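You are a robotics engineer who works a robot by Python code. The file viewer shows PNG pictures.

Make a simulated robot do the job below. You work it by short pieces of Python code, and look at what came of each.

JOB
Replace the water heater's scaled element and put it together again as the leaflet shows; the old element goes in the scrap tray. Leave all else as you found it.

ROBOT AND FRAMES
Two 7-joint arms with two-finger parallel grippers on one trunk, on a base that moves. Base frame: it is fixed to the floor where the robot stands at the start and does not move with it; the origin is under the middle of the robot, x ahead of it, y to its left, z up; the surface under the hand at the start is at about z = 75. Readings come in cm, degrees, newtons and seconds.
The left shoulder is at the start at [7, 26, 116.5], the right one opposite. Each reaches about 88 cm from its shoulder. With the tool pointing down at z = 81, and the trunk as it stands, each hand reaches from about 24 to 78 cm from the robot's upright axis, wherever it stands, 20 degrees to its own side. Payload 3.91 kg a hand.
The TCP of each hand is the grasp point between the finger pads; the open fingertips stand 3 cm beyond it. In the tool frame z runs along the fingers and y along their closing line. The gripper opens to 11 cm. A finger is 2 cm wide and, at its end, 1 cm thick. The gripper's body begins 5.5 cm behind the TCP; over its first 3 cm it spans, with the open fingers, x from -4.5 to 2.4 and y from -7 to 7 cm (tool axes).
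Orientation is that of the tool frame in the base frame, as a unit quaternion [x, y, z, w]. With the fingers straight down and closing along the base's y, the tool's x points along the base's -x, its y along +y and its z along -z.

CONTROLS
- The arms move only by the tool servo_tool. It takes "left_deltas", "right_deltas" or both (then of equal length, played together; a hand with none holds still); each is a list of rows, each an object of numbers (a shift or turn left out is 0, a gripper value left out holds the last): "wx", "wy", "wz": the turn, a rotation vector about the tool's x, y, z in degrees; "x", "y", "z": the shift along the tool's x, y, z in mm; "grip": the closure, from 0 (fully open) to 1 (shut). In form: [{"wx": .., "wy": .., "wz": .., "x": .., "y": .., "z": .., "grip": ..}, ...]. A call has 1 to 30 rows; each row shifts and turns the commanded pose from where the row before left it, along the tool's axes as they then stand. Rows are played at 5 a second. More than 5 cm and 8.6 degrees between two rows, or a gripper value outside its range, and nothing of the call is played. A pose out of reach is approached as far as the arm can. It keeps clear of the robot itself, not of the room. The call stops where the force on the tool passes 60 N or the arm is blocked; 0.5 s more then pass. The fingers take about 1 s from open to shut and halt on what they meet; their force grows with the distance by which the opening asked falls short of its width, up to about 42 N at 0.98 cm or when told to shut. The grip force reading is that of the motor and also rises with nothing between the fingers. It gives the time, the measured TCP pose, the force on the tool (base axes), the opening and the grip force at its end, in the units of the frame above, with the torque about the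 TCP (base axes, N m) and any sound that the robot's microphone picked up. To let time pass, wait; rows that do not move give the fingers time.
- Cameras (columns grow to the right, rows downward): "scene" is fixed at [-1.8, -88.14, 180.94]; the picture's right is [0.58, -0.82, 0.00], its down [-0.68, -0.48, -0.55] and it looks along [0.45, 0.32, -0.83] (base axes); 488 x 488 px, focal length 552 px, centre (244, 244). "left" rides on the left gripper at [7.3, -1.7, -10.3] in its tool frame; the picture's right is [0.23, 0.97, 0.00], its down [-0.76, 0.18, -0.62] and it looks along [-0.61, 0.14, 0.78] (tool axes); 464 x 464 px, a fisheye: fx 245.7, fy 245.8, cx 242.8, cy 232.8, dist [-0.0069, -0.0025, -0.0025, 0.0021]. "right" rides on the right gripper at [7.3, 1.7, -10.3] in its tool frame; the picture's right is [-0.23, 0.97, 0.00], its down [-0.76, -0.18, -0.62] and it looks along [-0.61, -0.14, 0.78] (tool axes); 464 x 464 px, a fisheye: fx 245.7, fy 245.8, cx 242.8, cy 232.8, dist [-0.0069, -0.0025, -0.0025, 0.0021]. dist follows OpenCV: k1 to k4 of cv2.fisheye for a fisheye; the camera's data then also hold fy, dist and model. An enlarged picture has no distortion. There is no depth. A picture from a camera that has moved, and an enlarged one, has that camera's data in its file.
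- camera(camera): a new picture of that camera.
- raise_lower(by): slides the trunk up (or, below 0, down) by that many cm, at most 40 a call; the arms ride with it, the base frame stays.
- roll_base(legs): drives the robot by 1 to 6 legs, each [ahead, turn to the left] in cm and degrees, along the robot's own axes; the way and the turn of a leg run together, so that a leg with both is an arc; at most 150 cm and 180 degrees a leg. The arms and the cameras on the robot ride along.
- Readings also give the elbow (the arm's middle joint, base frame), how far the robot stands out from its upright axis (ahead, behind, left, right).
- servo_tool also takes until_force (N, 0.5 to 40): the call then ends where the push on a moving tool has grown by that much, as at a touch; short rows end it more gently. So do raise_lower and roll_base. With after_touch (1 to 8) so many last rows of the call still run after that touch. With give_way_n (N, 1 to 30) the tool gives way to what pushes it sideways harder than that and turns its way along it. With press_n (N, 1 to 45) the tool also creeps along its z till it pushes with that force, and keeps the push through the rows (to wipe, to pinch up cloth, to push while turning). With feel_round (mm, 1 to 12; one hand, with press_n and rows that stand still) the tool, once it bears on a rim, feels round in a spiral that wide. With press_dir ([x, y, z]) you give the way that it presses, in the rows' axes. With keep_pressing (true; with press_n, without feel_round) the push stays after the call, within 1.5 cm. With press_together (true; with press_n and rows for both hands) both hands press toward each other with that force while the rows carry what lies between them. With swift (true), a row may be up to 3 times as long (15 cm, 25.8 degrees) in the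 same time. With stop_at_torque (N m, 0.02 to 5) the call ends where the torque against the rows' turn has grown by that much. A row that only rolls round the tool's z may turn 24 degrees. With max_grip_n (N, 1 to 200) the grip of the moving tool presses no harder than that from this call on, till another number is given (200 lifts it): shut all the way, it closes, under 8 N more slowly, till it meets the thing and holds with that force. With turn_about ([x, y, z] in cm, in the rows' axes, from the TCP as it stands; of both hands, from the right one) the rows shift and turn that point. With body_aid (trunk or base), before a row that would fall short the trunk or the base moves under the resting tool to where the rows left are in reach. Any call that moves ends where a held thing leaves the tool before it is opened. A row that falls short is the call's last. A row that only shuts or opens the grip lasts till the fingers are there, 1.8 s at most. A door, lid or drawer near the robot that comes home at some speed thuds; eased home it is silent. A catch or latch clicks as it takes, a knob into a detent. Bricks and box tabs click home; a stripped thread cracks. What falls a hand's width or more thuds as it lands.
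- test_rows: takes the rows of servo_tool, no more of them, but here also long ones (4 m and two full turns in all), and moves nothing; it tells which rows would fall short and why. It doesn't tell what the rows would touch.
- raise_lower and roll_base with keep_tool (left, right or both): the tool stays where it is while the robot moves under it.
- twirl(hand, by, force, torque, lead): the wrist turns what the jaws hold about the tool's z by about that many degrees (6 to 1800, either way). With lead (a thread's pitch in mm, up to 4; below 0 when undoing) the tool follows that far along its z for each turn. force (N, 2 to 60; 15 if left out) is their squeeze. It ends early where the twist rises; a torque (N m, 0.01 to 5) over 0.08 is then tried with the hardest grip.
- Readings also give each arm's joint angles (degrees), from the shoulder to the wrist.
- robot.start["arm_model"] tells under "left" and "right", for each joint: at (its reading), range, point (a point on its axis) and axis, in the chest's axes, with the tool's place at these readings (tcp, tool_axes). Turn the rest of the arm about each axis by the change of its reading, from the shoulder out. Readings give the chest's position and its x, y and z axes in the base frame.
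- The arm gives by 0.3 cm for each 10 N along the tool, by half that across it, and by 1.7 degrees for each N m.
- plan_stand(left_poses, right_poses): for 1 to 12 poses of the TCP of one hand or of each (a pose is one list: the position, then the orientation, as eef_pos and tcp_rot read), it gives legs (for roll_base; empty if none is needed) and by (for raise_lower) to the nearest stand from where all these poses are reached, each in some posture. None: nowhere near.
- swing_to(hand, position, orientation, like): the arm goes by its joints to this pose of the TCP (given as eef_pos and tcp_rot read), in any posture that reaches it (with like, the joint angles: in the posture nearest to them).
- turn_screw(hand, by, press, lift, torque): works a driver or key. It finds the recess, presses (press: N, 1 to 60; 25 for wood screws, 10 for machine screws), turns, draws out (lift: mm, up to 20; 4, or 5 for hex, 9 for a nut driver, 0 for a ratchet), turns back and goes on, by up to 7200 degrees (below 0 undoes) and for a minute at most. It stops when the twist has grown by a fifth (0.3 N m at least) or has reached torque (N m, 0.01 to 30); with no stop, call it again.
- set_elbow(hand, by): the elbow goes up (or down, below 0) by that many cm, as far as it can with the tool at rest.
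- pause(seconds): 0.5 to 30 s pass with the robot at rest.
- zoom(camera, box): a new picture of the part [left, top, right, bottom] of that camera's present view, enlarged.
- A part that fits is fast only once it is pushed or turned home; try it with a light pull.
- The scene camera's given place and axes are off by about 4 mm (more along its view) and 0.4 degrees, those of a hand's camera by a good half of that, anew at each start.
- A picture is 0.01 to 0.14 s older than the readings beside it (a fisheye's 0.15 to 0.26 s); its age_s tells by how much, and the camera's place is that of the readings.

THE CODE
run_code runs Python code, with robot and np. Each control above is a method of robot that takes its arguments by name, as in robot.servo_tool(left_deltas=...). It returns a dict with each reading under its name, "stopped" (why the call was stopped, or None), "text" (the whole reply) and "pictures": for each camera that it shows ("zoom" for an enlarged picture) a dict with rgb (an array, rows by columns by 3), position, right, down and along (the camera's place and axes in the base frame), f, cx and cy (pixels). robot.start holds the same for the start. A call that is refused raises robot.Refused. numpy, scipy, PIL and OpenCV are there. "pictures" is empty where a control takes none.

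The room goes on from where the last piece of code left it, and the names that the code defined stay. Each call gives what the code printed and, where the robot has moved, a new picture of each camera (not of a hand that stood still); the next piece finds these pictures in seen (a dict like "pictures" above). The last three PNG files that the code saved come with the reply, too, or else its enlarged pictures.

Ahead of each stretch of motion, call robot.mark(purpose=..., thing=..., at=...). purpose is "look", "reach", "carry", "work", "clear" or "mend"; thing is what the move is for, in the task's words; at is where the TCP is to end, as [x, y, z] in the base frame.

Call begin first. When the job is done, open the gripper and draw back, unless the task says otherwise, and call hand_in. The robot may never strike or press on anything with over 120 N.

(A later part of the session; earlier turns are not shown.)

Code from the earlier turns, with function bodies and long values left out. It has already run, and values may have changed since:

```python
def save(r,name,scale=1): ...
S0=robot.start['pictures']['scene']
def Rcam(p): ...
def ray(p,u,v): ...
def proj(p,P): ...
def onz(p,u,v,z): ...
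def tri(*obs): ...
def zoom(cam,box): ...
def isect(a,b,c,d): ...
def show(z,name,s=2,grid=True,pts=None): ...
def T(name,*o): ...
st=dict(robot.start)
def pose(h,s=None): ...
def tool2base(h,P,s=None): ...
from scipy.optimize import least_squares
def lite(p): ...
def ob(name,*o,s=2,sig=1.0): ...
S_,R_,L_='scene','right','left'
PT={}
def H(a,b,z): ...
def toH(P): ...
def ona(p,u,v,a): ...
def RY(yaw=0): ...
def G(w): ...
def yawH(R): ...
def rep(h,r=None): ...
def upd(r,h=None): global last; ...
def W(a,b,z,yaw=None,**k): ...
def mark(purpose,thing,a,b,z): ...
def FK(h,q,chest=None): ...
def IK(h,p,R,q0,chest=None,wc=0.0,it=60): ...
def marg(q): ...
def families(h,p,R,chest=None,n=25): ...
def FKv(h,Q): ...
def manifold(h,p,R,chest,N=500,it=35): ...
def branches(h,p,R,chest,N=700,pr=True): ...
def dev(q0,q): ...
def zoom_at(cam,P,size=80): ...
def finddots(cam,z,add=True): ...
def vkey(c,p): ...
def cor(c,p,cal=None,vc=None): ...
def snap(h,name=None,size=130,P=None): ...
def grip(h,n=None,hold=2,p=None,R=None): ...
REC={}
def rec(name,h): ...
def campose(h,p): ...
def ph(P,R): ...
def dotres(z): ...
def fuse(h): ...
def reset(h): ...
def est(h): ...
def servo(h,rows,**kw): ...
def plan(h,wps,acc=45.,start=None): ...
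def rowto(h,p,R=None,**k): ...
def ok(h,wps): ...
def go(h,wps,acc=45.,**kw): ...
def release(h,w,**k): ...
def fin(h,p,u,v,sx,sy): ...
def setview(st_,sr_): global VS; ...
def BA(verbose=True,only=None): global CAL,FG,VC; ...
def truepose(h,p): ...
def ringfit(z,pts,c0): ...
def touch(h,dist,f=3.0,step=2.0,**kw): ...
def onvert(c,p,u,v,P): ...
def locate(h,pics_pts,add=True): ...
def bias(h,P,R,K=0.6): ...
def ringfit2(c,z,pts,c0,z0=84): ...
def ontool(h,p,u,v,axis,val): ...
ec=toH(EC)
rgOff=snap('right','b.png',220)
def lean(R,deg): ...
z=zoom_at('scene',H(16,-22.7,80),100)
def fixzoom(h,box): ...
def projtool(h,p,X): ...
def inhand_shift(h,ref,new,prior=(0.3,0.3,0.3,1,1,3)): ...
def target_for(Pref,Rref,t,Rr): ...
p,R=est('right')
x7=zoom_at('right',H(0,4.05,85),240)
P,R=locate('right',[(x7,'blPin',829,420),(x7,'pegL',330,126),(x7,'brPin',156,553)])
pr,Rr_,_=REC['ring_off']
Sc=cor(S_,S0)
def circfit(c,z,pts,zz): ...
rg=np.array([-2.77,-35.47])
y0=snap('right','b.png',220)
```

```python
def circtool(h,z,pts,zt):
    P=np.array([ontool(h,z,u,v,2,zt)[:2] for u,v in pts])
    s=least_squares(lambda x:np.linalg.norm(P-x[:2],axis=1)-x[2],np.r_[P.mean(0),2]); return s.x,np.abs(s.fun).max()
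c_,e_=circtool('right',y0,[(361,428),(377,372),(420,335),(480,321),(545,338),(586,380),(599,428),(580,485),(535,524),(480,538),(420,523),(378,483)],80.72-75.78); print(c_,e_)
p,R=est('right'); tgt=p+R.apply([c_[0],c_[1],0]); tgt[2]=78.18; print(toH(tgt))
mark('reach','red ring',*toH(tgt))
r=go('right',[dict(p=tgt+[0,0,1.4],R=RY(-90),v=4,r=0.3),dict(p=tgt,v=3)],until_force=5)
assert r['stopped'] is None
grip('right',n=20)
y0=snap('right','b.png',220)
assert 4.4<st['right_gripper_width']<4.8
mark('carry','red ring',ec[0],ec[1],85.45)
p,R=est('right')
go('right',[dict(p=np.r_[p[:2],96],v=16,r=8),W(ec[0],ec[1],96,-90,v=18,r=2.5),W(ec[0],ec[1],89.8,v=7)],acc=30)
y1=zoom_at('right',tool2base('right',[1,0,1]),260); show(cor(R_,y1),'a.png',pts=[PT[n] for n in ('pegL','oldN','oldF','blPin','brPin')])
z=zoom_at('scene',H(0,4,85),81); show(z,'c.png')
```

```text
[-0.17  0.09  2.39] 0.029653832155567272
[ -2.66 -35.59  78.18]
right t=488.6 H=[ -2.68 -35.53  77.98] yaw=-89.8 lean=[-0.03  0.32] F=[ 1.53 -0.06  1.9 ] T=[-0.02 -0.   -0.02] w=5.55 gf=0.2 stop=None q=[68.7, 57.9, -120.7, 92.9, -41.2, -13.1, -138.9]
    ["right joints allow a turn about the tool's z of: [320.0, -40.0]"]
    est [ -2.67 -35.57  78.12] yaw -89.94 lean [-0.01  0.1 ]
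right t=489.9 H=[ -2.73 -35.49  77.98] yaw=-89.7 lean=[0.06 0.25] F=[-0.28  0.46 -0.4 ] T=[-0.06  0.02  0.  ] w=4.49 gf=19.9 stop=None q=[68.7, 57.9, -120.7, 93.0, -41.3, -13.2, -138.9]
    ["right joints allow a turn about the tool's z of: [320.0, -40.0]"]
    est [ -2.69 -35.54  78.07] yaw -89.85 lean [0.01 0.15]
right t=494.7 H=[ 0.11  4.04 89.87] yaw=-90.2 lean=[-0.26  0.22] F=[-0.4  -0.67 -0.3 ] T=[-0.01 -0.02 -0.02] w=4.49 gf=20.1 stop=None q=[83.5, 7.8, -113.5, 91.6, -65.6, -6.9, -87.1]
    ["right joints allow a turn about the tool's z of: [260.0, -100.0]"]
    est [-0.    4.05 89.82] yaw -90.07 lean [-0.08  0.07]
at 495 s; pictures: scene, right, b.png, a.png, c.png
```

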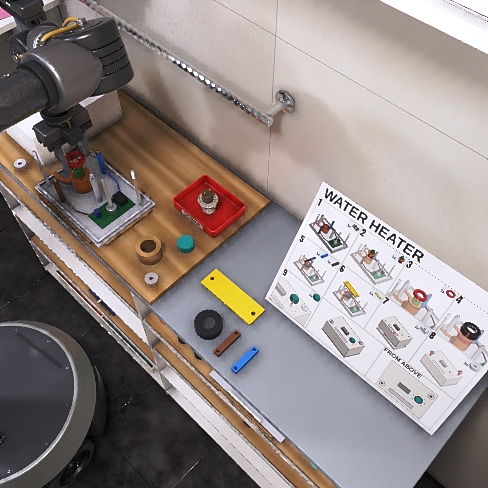

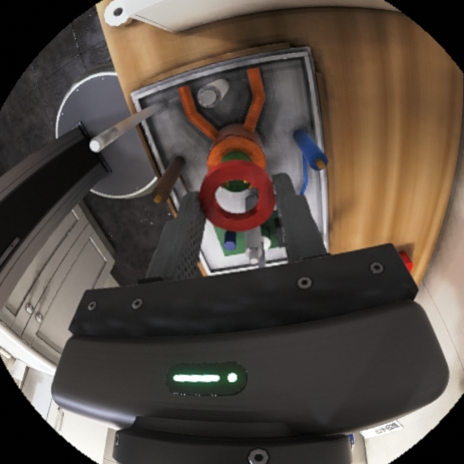

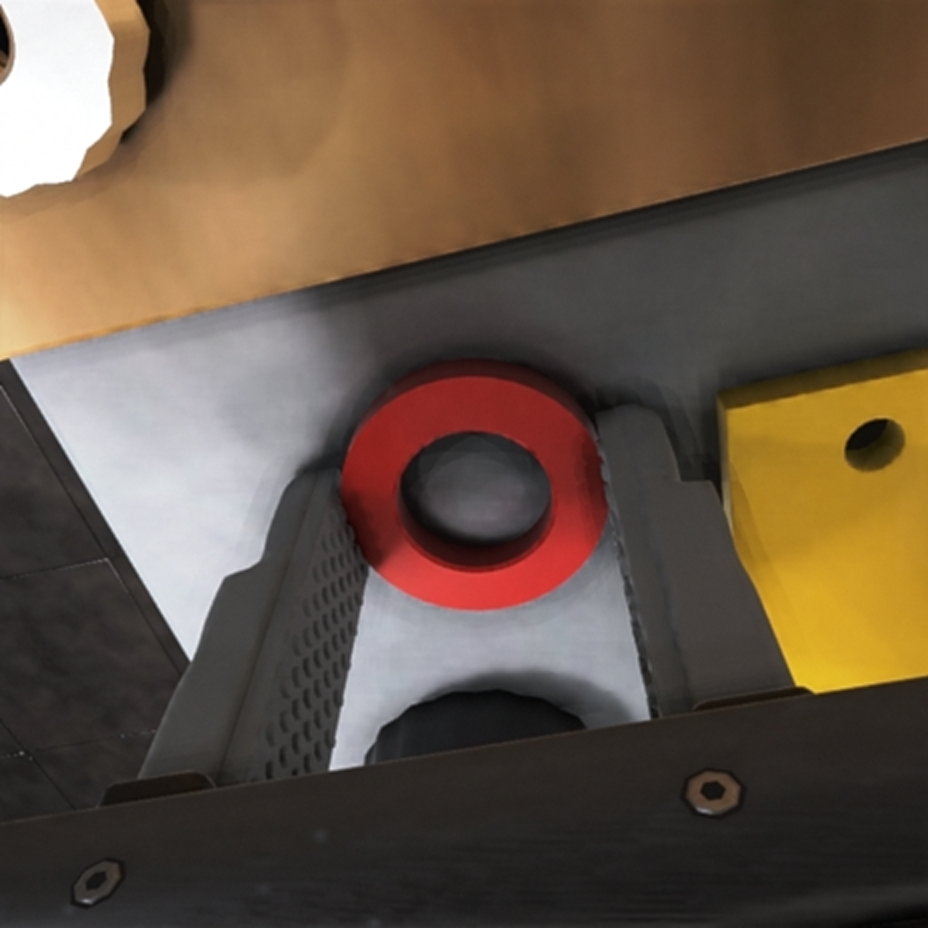

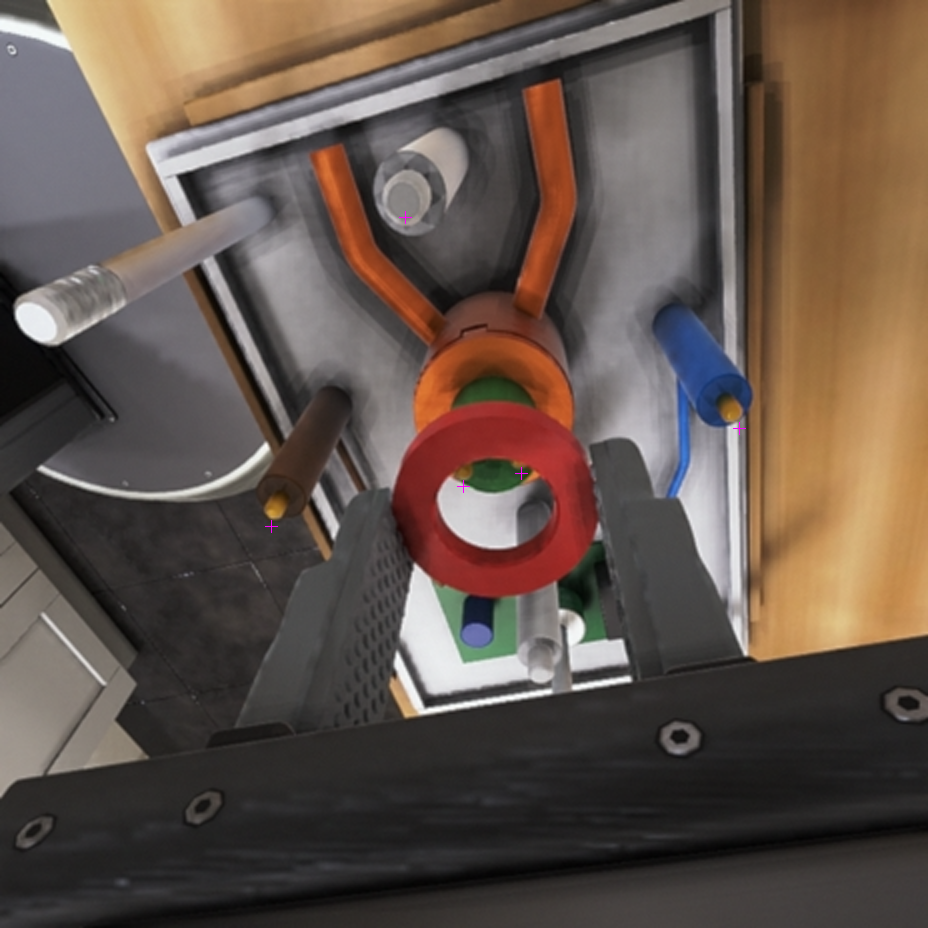

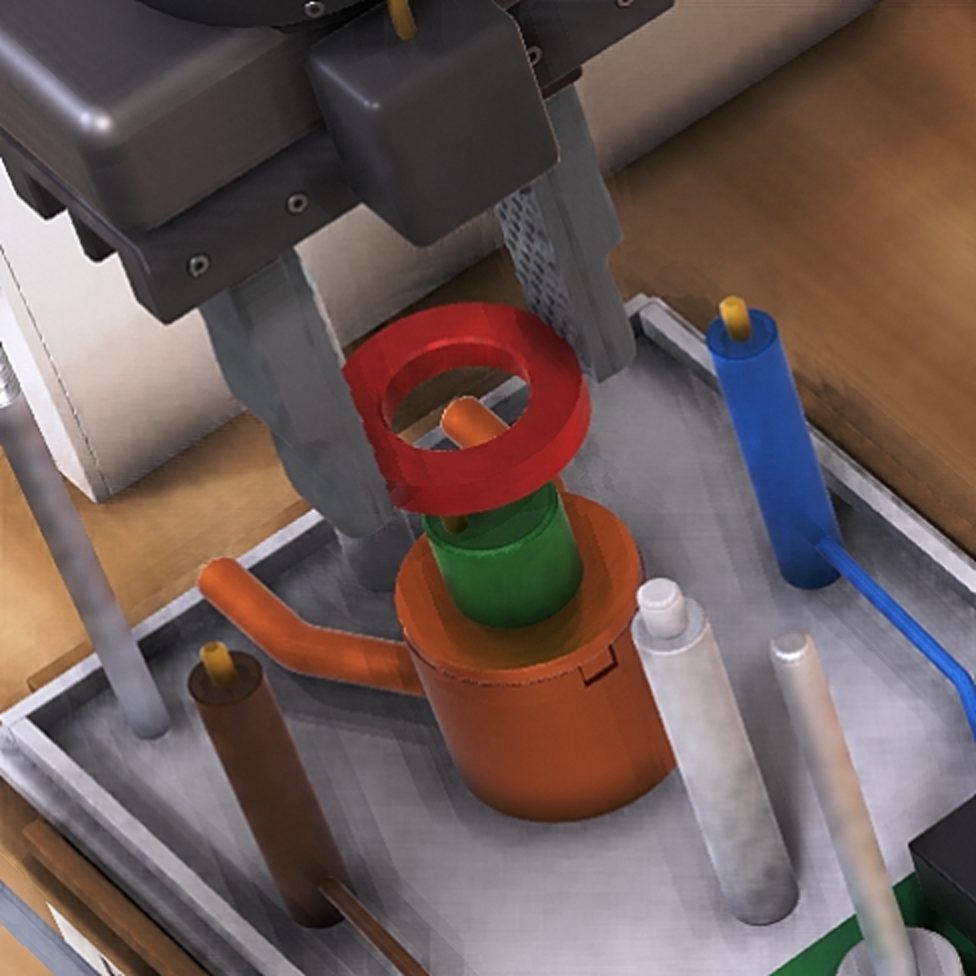

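```python
c_,e_=circtool('right',y0,[(341,490),(360,432),(410,392),(475,377),(550,396),(596,443),(585,560),(530,599),(475,610),(400,588),(357,543)],2.3); print(c_,e_)
c0_,e_=circtool('right',rgOff,[(341,490),(360,432),(410,392),(475,377),(550,396),(596,443),(610,492),(585,560),(530,598),(475,609),(400,588),(357,543)],2.33); print(c0_,e_)
P,R=locate('right',[(y1,'blPin',731,413),(y1,'pegL',404,199),(y1,'brPin',273,512),(y1,'studL',36,323),(y1,'pegR',541,675)]); bias('right',P,R,0.9)
tgt=H(-0.04,4.06,85.45)-RY(-90).apply([c_[0],c_[1],0]); print(toH(tgt))
r=go('right',[dict(p=tgt+[0,0,3.0],R=RY(-90),v=3,r=0.2),dict(p=tgt+[0,0,-0.5],v=2.2)],until_force=4)
y2=zoom_at('right',H(0,4.05,84.5),240); show(cor(R_,y2),'a.png',pts=[PT[n] for n in ('pegL','oldN','oldF','blPin','brPin')])
z=zoom_at('scene',H(0,4,85),81); show(z,'c.png')
```

```text
[0.08 0.01 2.34] 0.02707857355051857
[-0.   -0.    2.35] 0.02228290233081598
true [ 0.12  3.9  90.09] yaw -90.28 lean [-0.11  0.1 ] res [ 2.   0.2 -0.2  0.5 -1.1  0.3 -0.1  0.1 -0.3  0.3] | est [-0.    4.05 89.82] yaw -90.07 lean [-0.08  0.07]
[-0.05  3.98 85.45]
right t=497.5 H=[-0.14  4.09 85.39] yaw=-89.7 lean=[-0.17  0.15] F=[ 0.08 -1.1  -0.1 ] T=[ 0.03 -0.05  0.  ] w=4.49 gf=20.0 stop=stopped in row 11 (right hand): the force on the tool changed by as much as was asked; the commanded pose now lies on the row's line, as far along as the tool got q=[79.0, 6.4, -115.9, 86.1, -62.1, -9.0, -91.2]
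    ["right joints allow a turn about the tool's z of: [270.0, -90.0]", "stopped in row 11 (right hand): the force on the tool changed by as much as was asked; the commanded pose now lies on the row's line, as far along as the tool got"]
    est [-0.14  4.09 85.39] yaw -89.66 lean [-0.17  0.15]
at 497 s; pictures: scene, right, a.png, c.png
```

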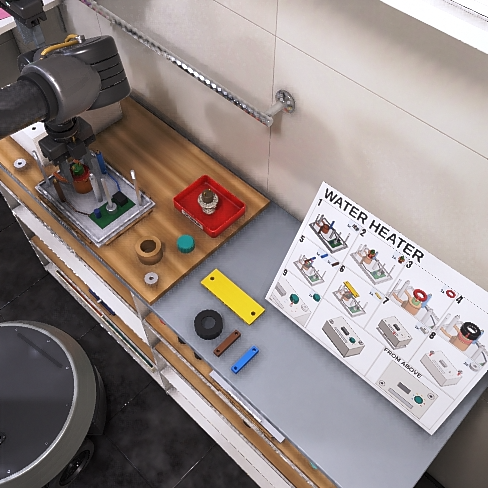

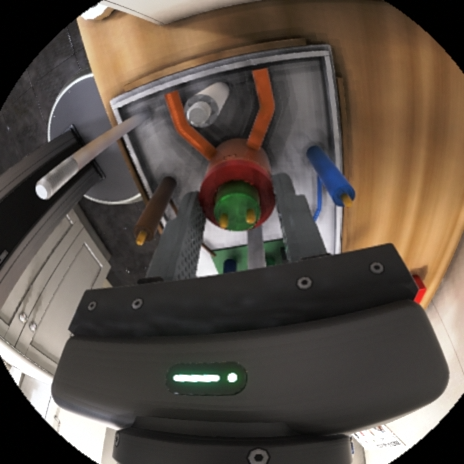

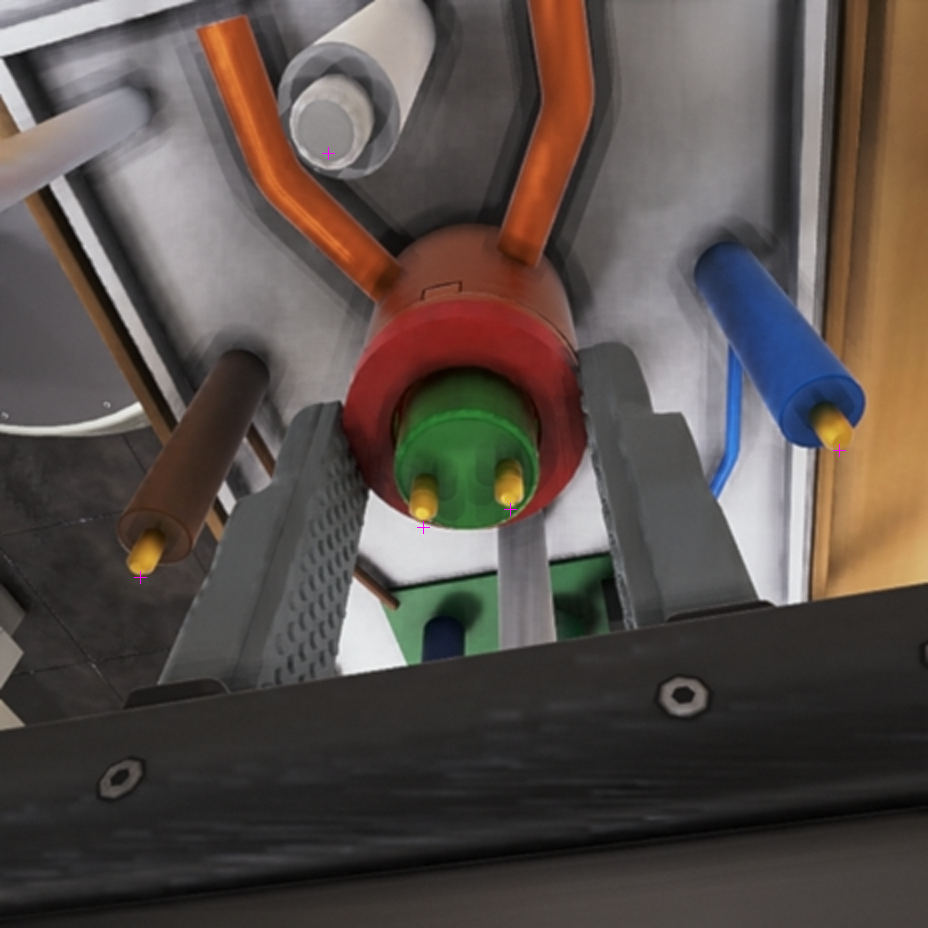

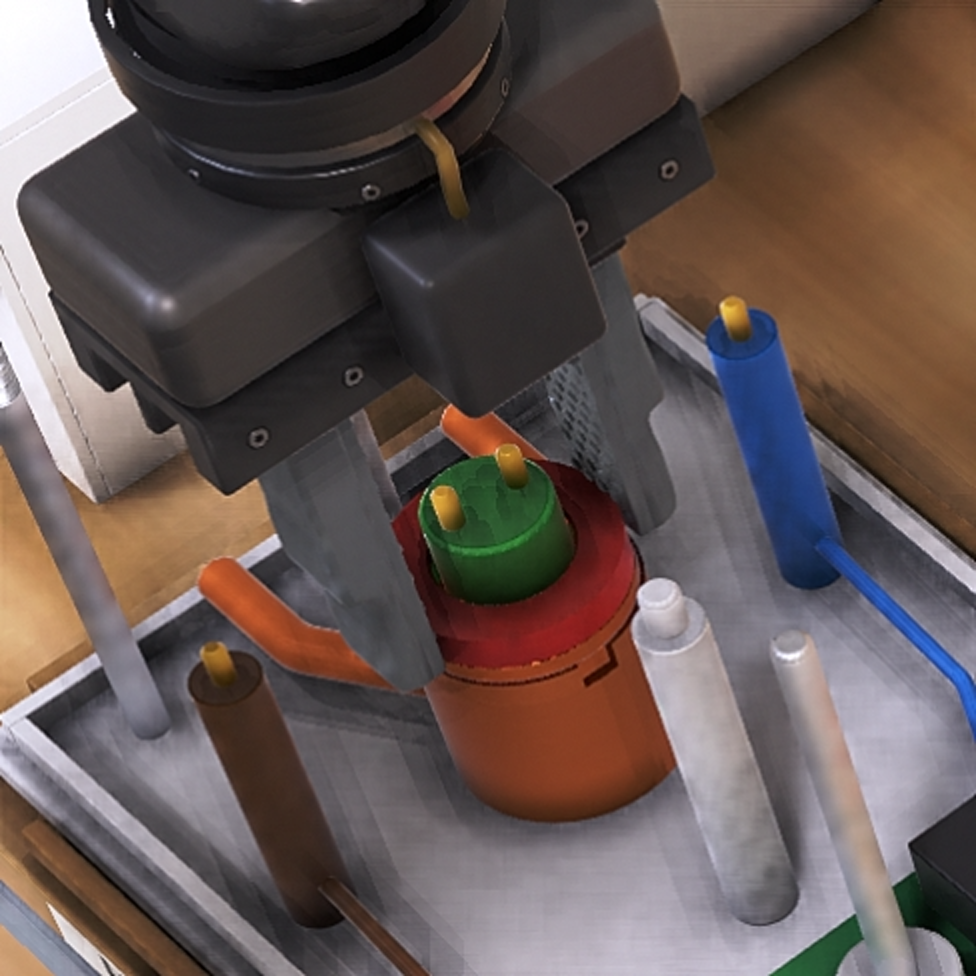

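```python
P,R=locate('right',[(y2,'blPin',838,438),(y2,'pegL',325,127),(y2,'brPin',140,566)]); bias('right',P,R,0.8)
mark('clear','red ring',ec[0],ec[1],95)
release('right',6.0)
pb,Rb,_=REC['black_off']
mark('reach','black nut',*toH(pb))
go('right',[W(ec[0],ec[1],90,v=10,r=1),W(ec[0],ec[1],96,v=16,r=2.5),dict(p=np.r_[pb[:2],96],R=RY(-90),w=7.0,v=18,r=8),dict(p=np.r_[pb[:2],82],v=14)],acc=30)
y3=snap('right','b.png',220)
sR2=zoom_at('scene',H(0,4,85),81); show(sR2,'c.png')
```

```text
true [-0.08  4.01 85.46] yaw -89.89 lean [-0.01  0.21] res [ 0.8 -0.8  0.1  1.3 -1.1 -0.6] | est [-0.14  4.09 85.39] yaw -89.66 lean [-0.17  0.15]
right t=498.0 H=[-0.12  4.1  85.36] yaw=-89.8 lean=[-0.25  0.06] F=[-0.35 -0.36 -0.8 ] T=[ 0.    0.   -0.01] w=6.0 gf=0.1 stop=None q=[79.0, 6.4, -115.9, 86.1, -62.1, -9.0, -91.3]
    ["right joints allow a turn about the tool's z of: [270.0, -90.0]"]
    est [-0.1   4.05 85.42] yaw -89.83 lean [-0.11  0.16]
right t=503.2 H=[ -4.18 -43.58  82.08] yaw=-90.1 lean=[0. 0.] F=[ 0.    0.61 -0.1 ] T=[-0.01 -0.03  0.02] w=6.91 gf=0.0 stop=None q=[75.1, 69.5, -123.2, 95.1, -43.3, -8.9, -147.4]
    ["right joints allow a turn about the tool's z of: [320.0, -30.0]"]
    est [ -4.36 -43.55  82.02] yaw -90.05 lean [0. 0.]
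at 503 s; pictures: scene, right, b.png, c.png
```

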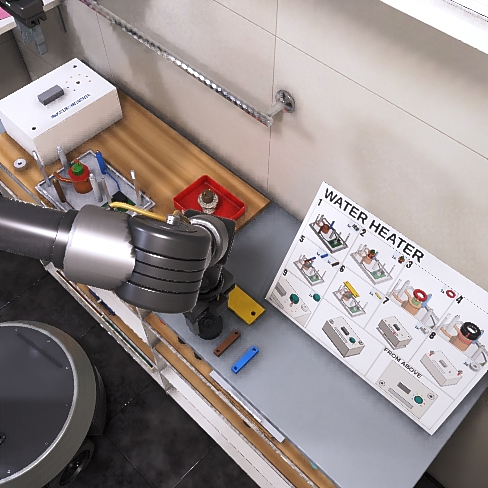

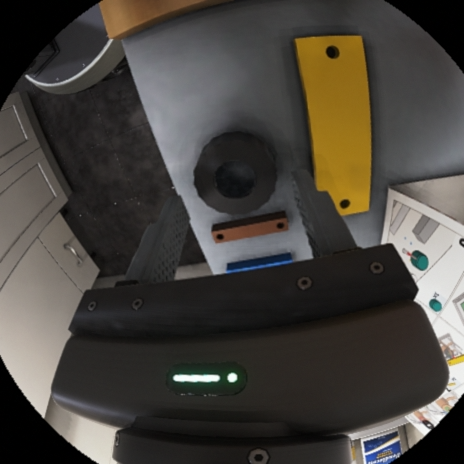

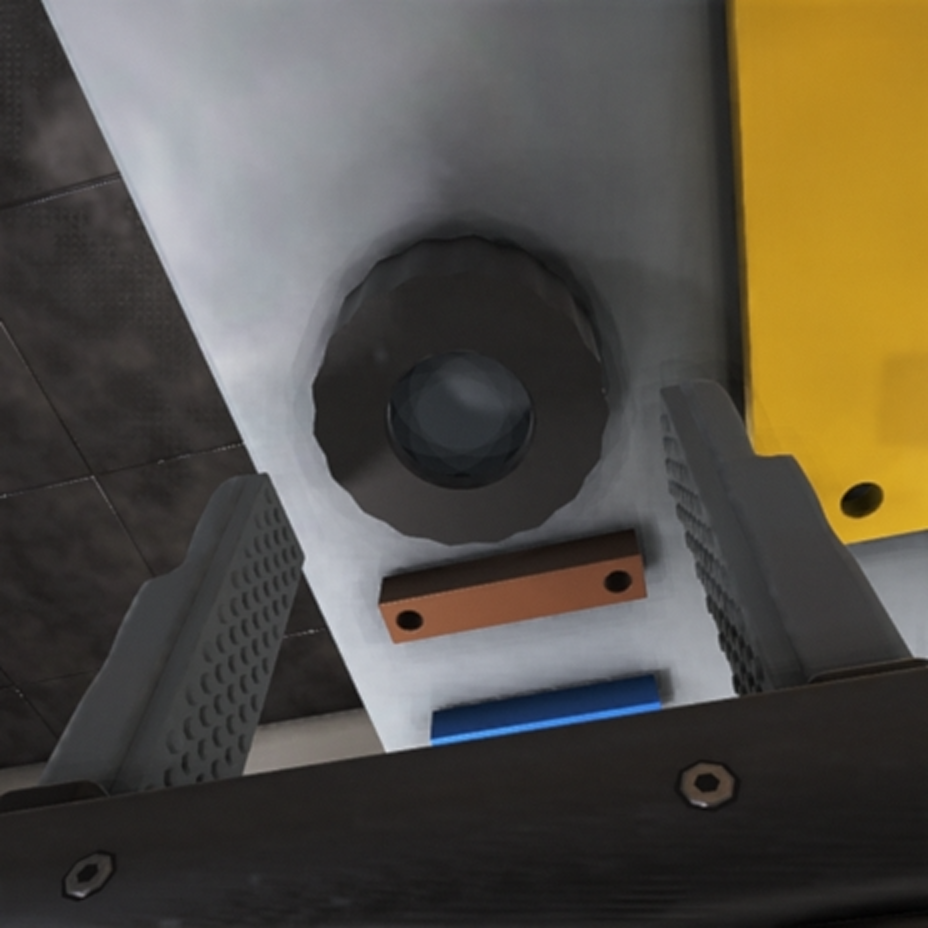

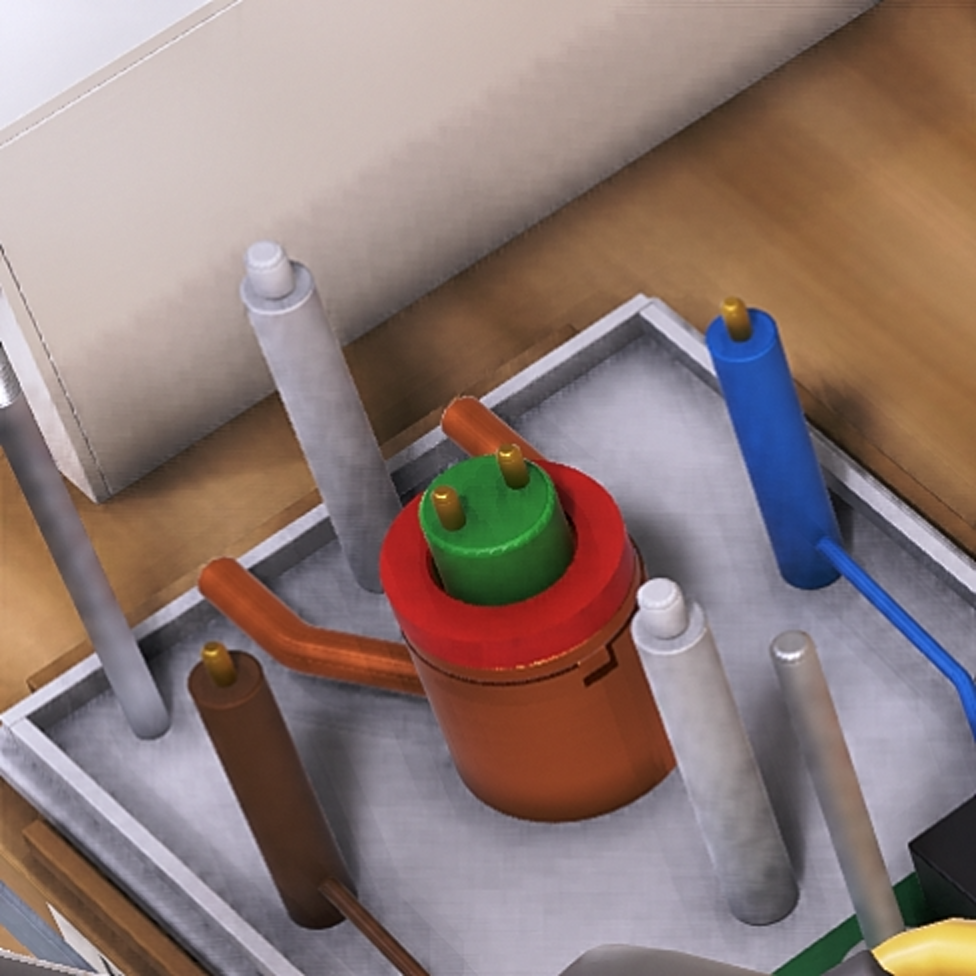

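```python
c_,e_=circtool('right',y3,[(314,430),(331,476),(362,513),(402,536),(448,545),(495,541),(539,523),(575,495),(599,457),(609,411),(314,381)],82.05-77.32); print(c_,e_)
c2_,e_=circtool('right',y3,[(387,420),(410,468),(462,489),(515,468),(536,420),(510,368),(460,349),(410,370)],82.05-77.32); print(c2_,e_)
p,R=est('right'); tgt=p+R.apply([c_[0],c_[1],0]); tgt[2]=79.0; print(toH(tgt))
r=go('right',[dict(p=tgt+[0,0,1.7],R=RY(-90),v=4,r=0.3),dict(p=tgt,v=3)],until_force=5)
assert r['stopped'] is None
grip('right',n=35)
y4=snap('right','b.png',220)
assert 5.6<st['right_gripper_width']<6.0
mark('carry','black nut',ec[0],ec[1],85.9)
p,R=est('right')
go('right',[dict(p=np.r_[p[:2],97],v=16,r=8),W(ec[0],ec[1],97,-90,v=18,r=2.5),W(ec[0],ec[1],90.6,v=7)],acc=30)
y5=zoom_at('right',tool2base('right',[1,0,1]),260); show(cor(R_,y5),'a.png',pts=[PT[n] for n in ('pegL','oldN','oldF','blPin','brPin')])
z=zoom_at('scene',H(0,4,85),81); show(z,'c.png')
```

```text
[ 0.27 -0.18  2.89] 0.04957666353308543
[ 0.28 -0.12  1.47] 0.03126711538524618
[ -4.54 -43.27  79.  ]
right t=504.8 H=[ -4.54 -43.26  79.1 ] yaw=-90.1 lean=[0. 0.] F=[ 0.39 -0.55 -0.2 ] T=[ 0.04 -0.   -0.01] w=6.91 gf=0.1 stop=None q=[70.5, 66.9, -123.4, 91.6, -38.6, -8.8, -147.8]
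    ["right joints allow a turn about the tool's z of: [330.0, -30.0]"]
    est [ -4.54 -43.27  79.03] yaw -90.05 lean [-0.  0.]
right t=506.2 H=[ -4.49 -43.3   79.11] yaw=-90.1 lean=[0.07 0.09] F=[ 0.41  0.57 -0.7 ] T=[0.   0.   0.01] w=5.88 gf=32.6 stop=None q=[70.5, 66.9, -123.4, 91.4, -38.7, -8.6, -147.9]
    ["right joints allow a turn about the tool's z of: [330.0, -30.0]"]
    est [ -4.53 -43.28  79.06] yaw -90.08 lean [0.02 0.03]
right t=511.9 H=[-0.38  4.12 90.46] yaw=-89.5 lean=[ 0.09 -0.07] F=[-0.67  1.01 -0.6 ] T=[-0.04  0.03 -0.02] w=5.88 gf=32.7 stop=None q=[84.3, 7.6, -113.2, 92.9, -66.4, -6.9, -86.2]
    ["right joints allow a turn about the tool's z of: [260.0, -100.0]"]
    est [-0.16  4.08 90.56] yaw -89.84 lean [ 0.03 -0.02]
at 512 s; pictures: scene, right, b.png, a.png, c.png
```

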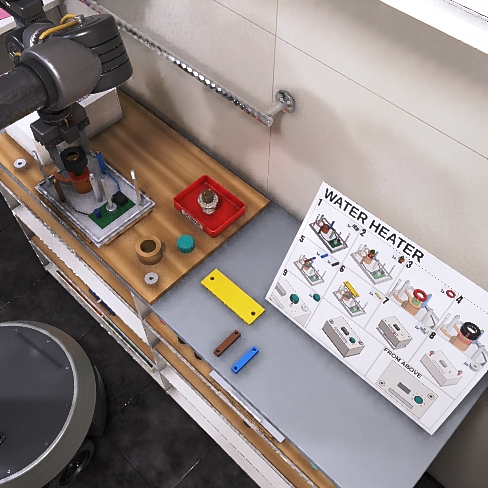

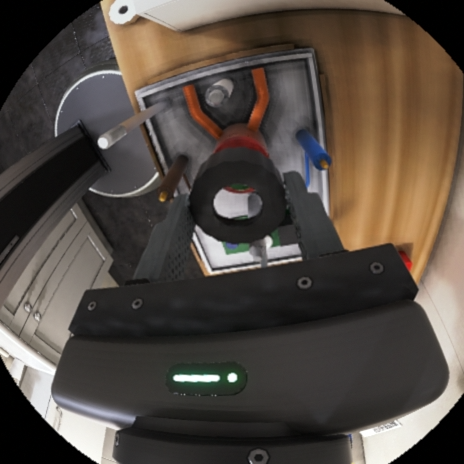

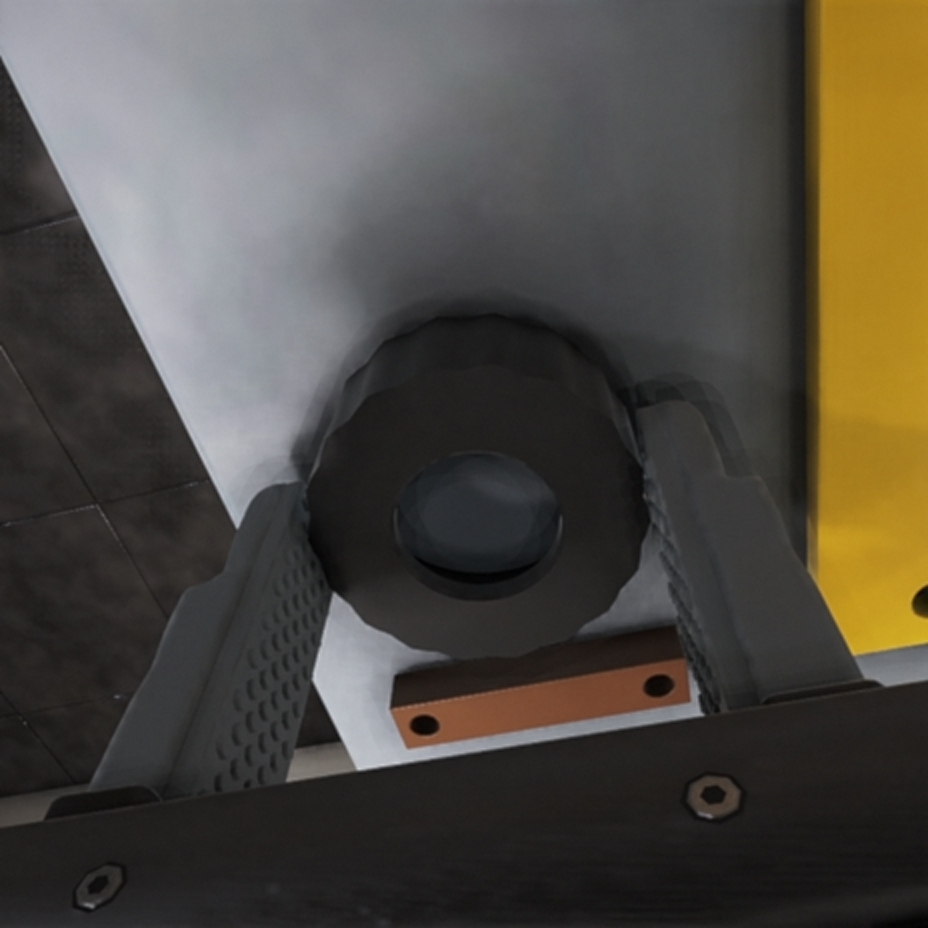

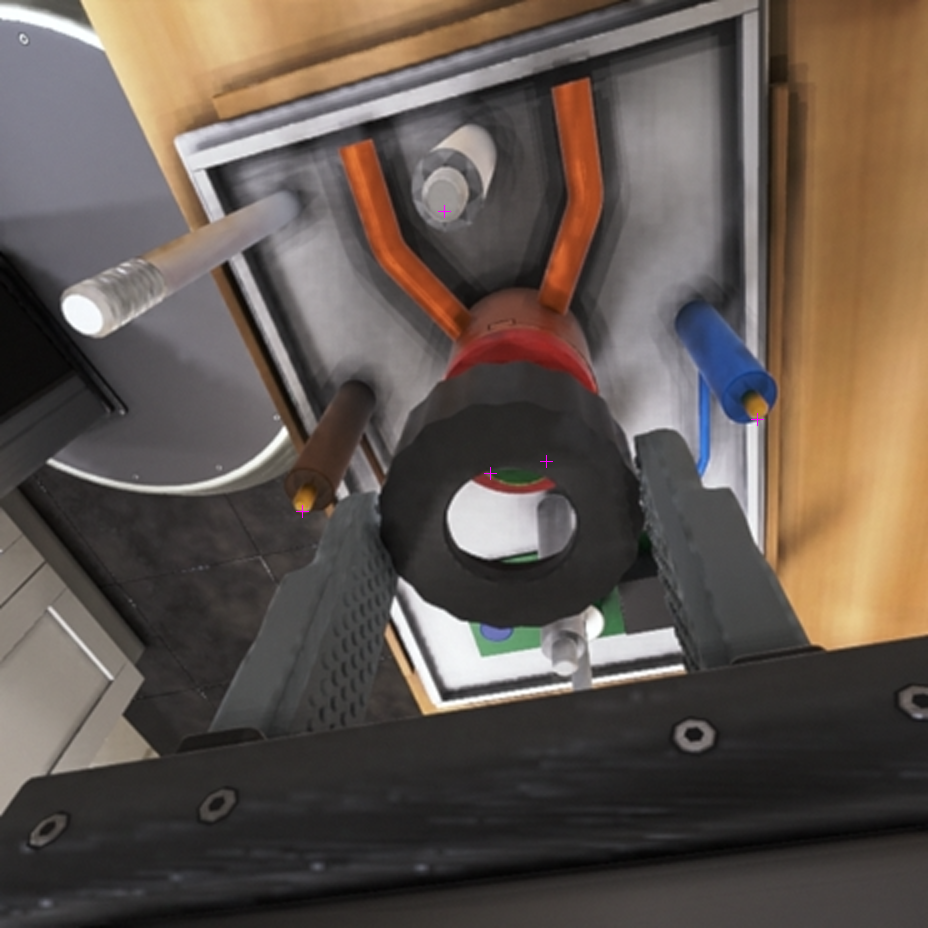

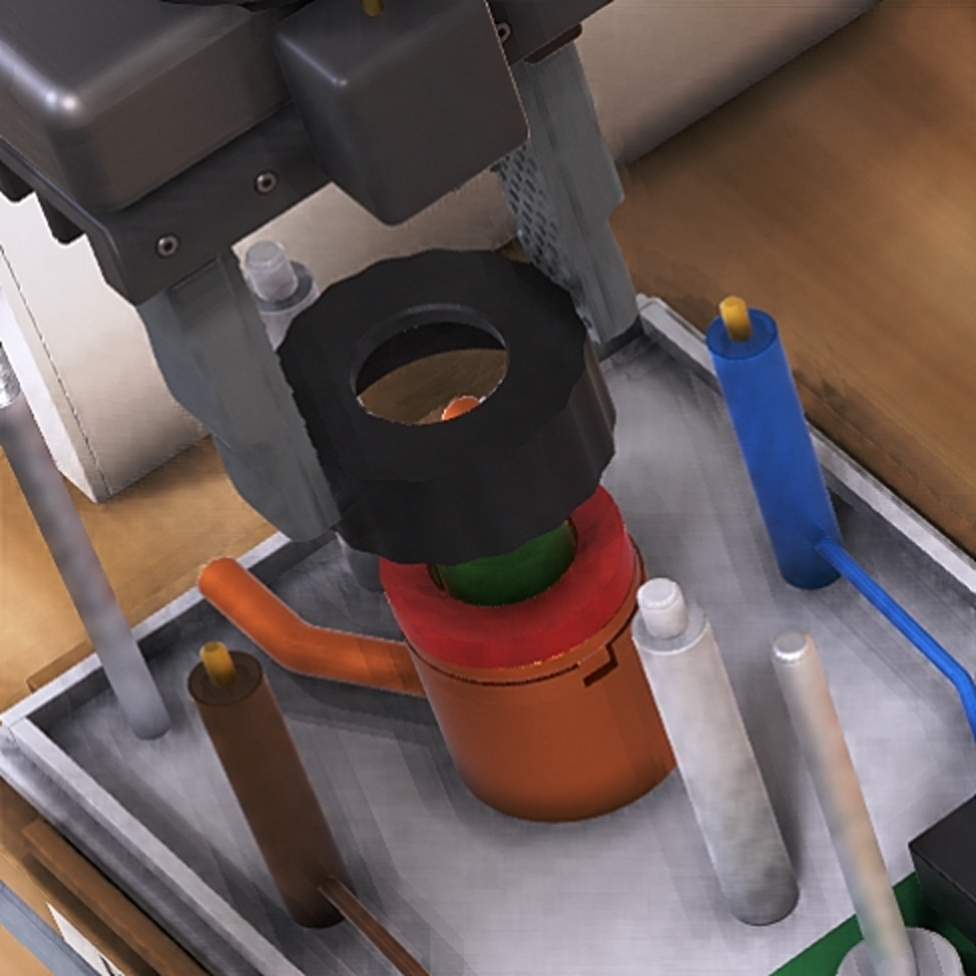

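```python
c_,e_=circtool('right',y4,[(308,500),(327,591),(362,626),(404,647),(455,659),(513,658),(565,642),(610,613),(638,572),(648,520),(483,365),(425,369)],1.75); print(c_,e_)
c2_,e_=circtool('right',y4,[(392,525),(418,580),(478,601),(538,578),(563,525),(535,470),(478,450),(418,472)],1.75); print(c2_,e_)
P,R=locate('right',[(y5,'blPin',757,408),(y5,'pegL',443,196),(y5,'brPin',302,503),(y5,'studL',82,314),(y5,'pegR',566,666)]); bias('right',P,R,0.9)
cc=(c_+c2_)/2
tgt=H(-0.06,4.07,85.9)-RY(-90).apply([cc[0],cc[1],0]); print(toH(tgt))
r=go('right',[dict(p=tgt+[0,0,2.6],R=RY(-90),v=3,r=0.2),dict(p=tgt+[0,0,-0.8],v=1.5)],until_force=5)
y6=zoom_at('right',H(0,4.05,84.5),240); show(cor(R_,y6),'a.png',pts=[PT[n] for n in ('pegL','oldN','oldF','blPin','brPin')])
z=zoom_at('scene',H(0,4,85),81); show(z,'c.png')
```

```text
[-0.05 -0.01  2.97] 0.07964857742012121
[-0.01  0.01  1.49] 0.03257311015129116
true [-0.22  4.02 90.42] yaw -89.66 lean [ 0.13 -0.1 ] res [ 0.9  0.5 -0.3  0.3 -1.1  0.2  1.  -0.2 -1.3  0. ] | est [-0.16  4.08 90.56] yaw -89.84 lean [ 0.03 -0.02]
[-0.06  4.1  85.9 ]
right t=515.3 H=[ 0.02  4.21 85.9 ] yaw=-90.2 lean=[ 0.01 -0.16] F=[-0.61 -0.6   0.1 ] T=[-0.03  0.04  0.  ] w=5.88 gf=32.5 stop=stopped in row 14 (right hand): the force on the tool changed by as much as was asked; the commanded pose now lies on the row's line, as far along as the tool got q=[79.6, 6.3, -115.5, 86.8, -62.9, -8.9, -90.1]
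    ["right joints allow a turn about the tool's z of: [270.0, -90.0]", "stopped in row 14 (right hand): the force on the tool changed by as much as was asked; the commanded pose now lies on the row's line, as far along as the tool got"]
    est [ 0.02  4.21 85.9 ] yaw -90.23 lean [ 0.01 -0.16]
at 515 s; pictures: scene, right, a.png, c.png
```

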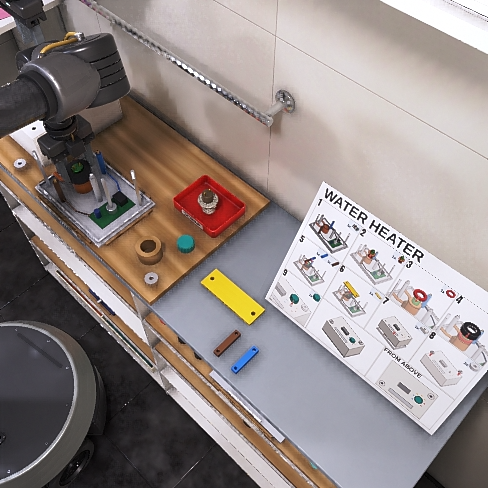

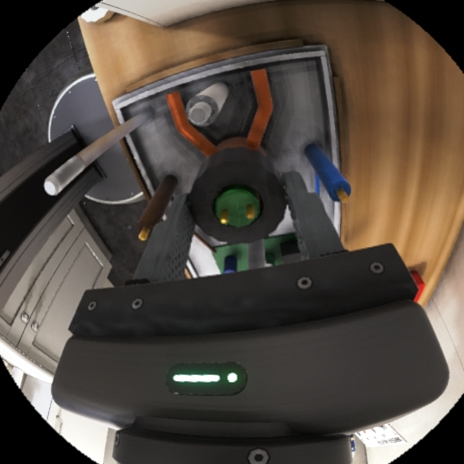

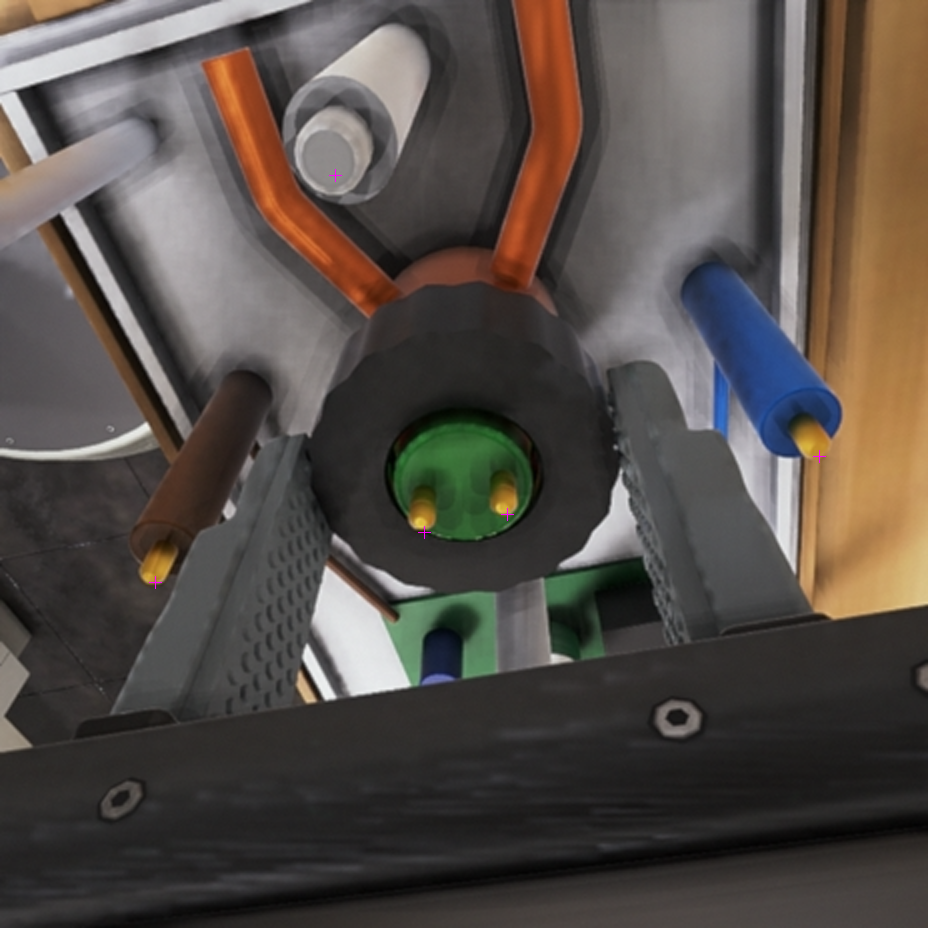

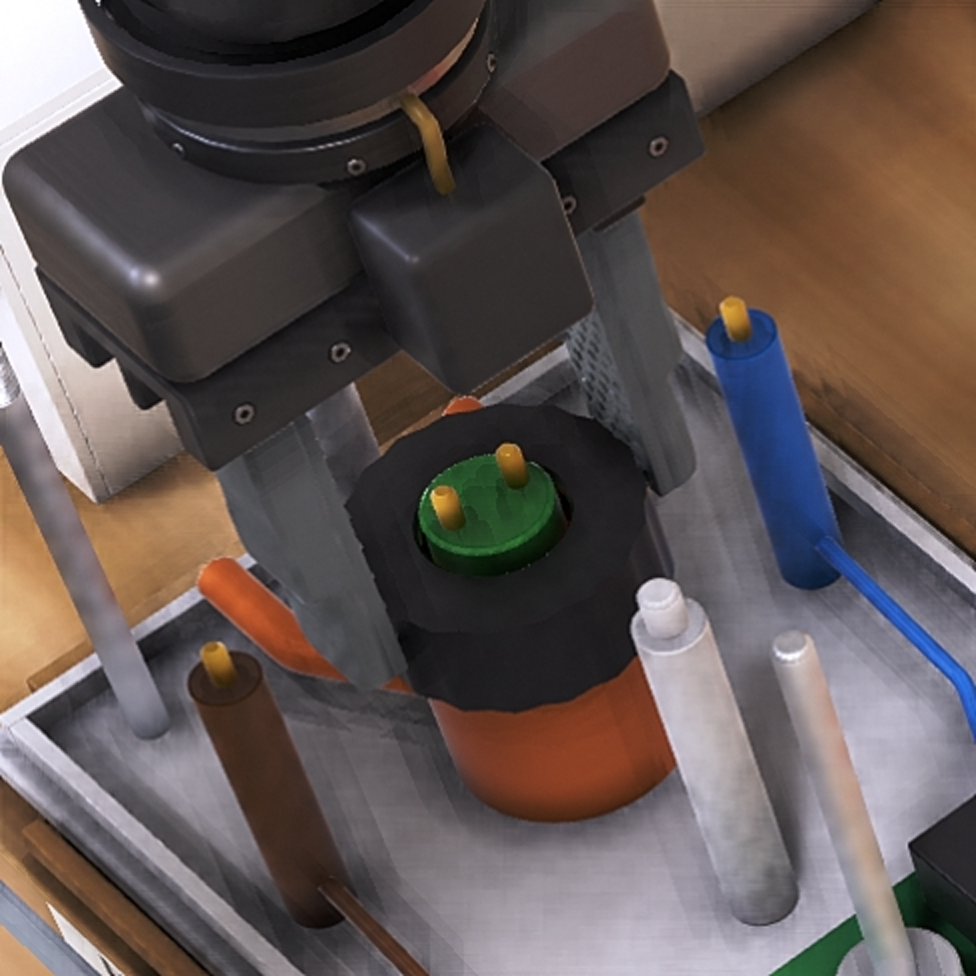

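```python
mark('work','black nut',ec[0],ec[1],85.4)
r=servo('right',[{'wz':12}]+[{'wz':20}]*10+[{'wz':12}],press_n=5,stop_at_torque=0.6)
z=zoom_at('scene',H(0,4,85),81); show(z,'a.png')
```

```text
right t=518.3 H=[-0.21  4.05 85.85] yaw=45.8 lean=[-0.1  -0.31] F=[-1.06 -3.51  4.1 ] T=[0.04 0.03 0.06] w=5.88 gf=32.8 stop=None q=[63.5, 9.6, -86.2, 81.1, -85.0, -25.6, 122.8]
    ["right joints allow a turn about the tool's z of: [50.0, -320.0]"]
    est [-0.21  4.05 85.85] yaw 45.82 lean [-0.1  -0.31]
at 518 s; pictures: scene, right, a.png
```

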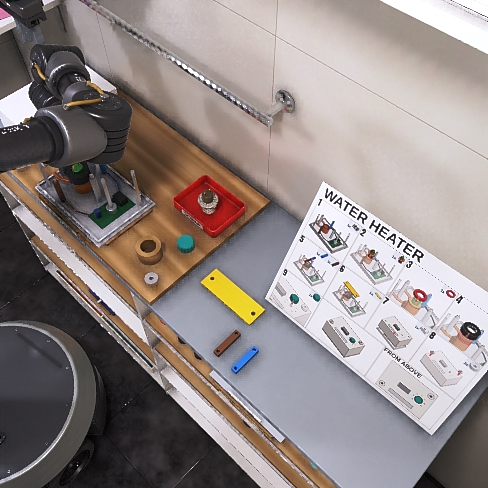

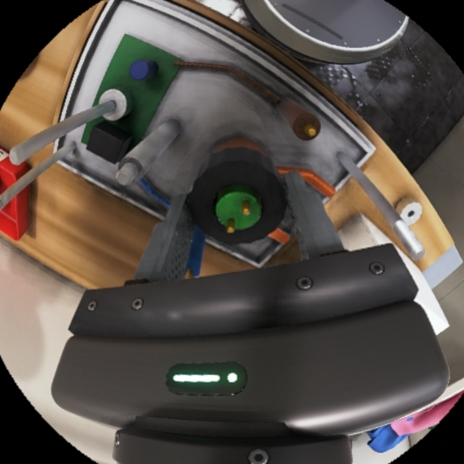

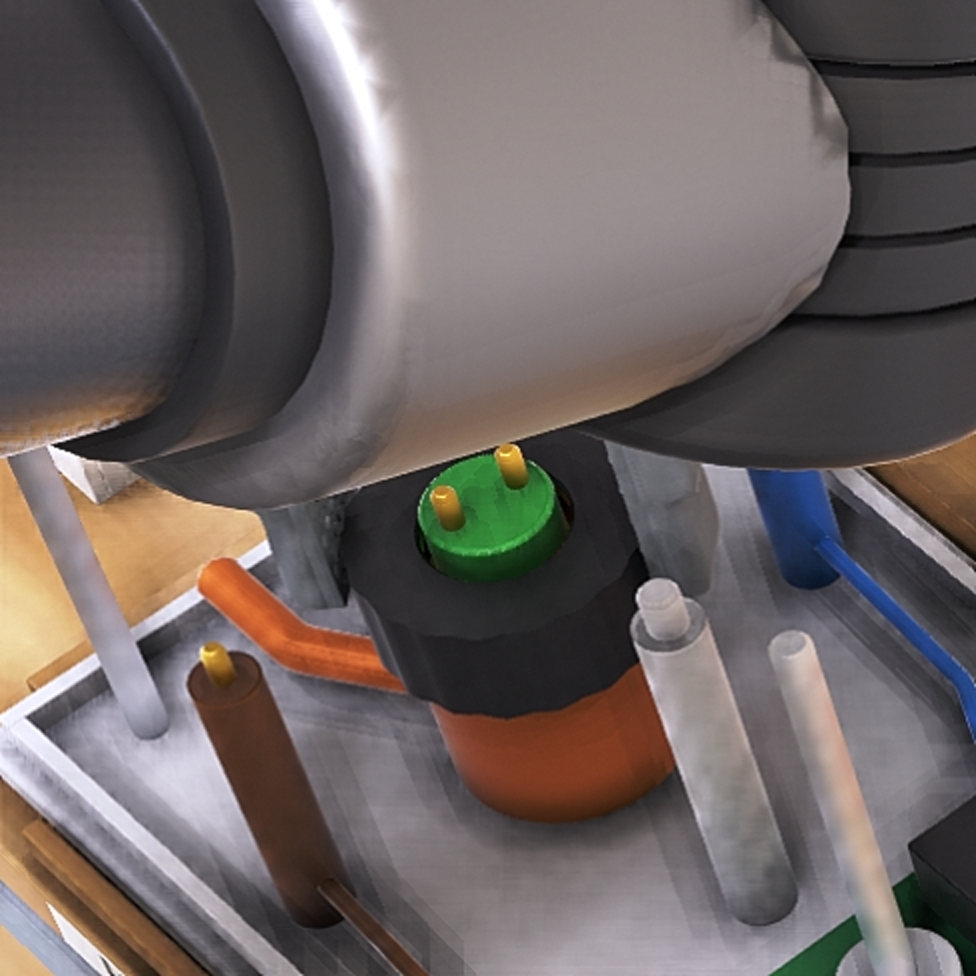

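```python
r=upd(robot.twirl(hand='right',by=900,force=35,lead=2.5,torque=0.9),'right'); print(r['text'][-400:])
z=zoom_at('scene',H(0,4,85),81); show(z,'a.png'); sN=z
y7=zoom_at('right',H(0,4.05,84.5),240); show(cor(R_,y7),'b.png',pts=[PT[n] for n in ('pegL','pegR','oldN','oldF','blPin','brPin')])
```

```text
right t=561.2 H=[-0.17  4.07 85.41] yaw=56.4 lean=[-0.39 -0.25] F=[-0.09  1.2  -0.8 ] T=[-0.01 -0.01 -0.01] w=7.38 gf=0.0 stop=the twist at the wrist rose to the torque asked for q=[65.4, 9.7, -90.4, 81.6, -81.8, -23.1, 113.1]
    ['fingers rolled: 529.0', 'strokes: 5', 'stopped: the twist at the wrist rose to the torque asked for']
, 9.7, -90.4, 81.6, -81.8, -23.1, 113.1]
right_elbow: [41.24, -29.54, 116.1]
trunk travel left (down, up): [-82.8, 11.2]
robot x, y, heading: [0.1, 0.02, -0.1]
stands out: [65.2, 28.4, 37.3, 35.6]
chest position: [-0.03, -0.07, 131.77]
chest axes: [[1.0, 0.0, -0.0002], [0.0, 1.0, 0.0], [0.0002, 0.0, 1.0]]
fingers rolled: 529.0
strokes: 5
stopped: the twist at the wrist rose to the torque asked for
at 561 s; pictures: scene, right, a.png, b.png
```

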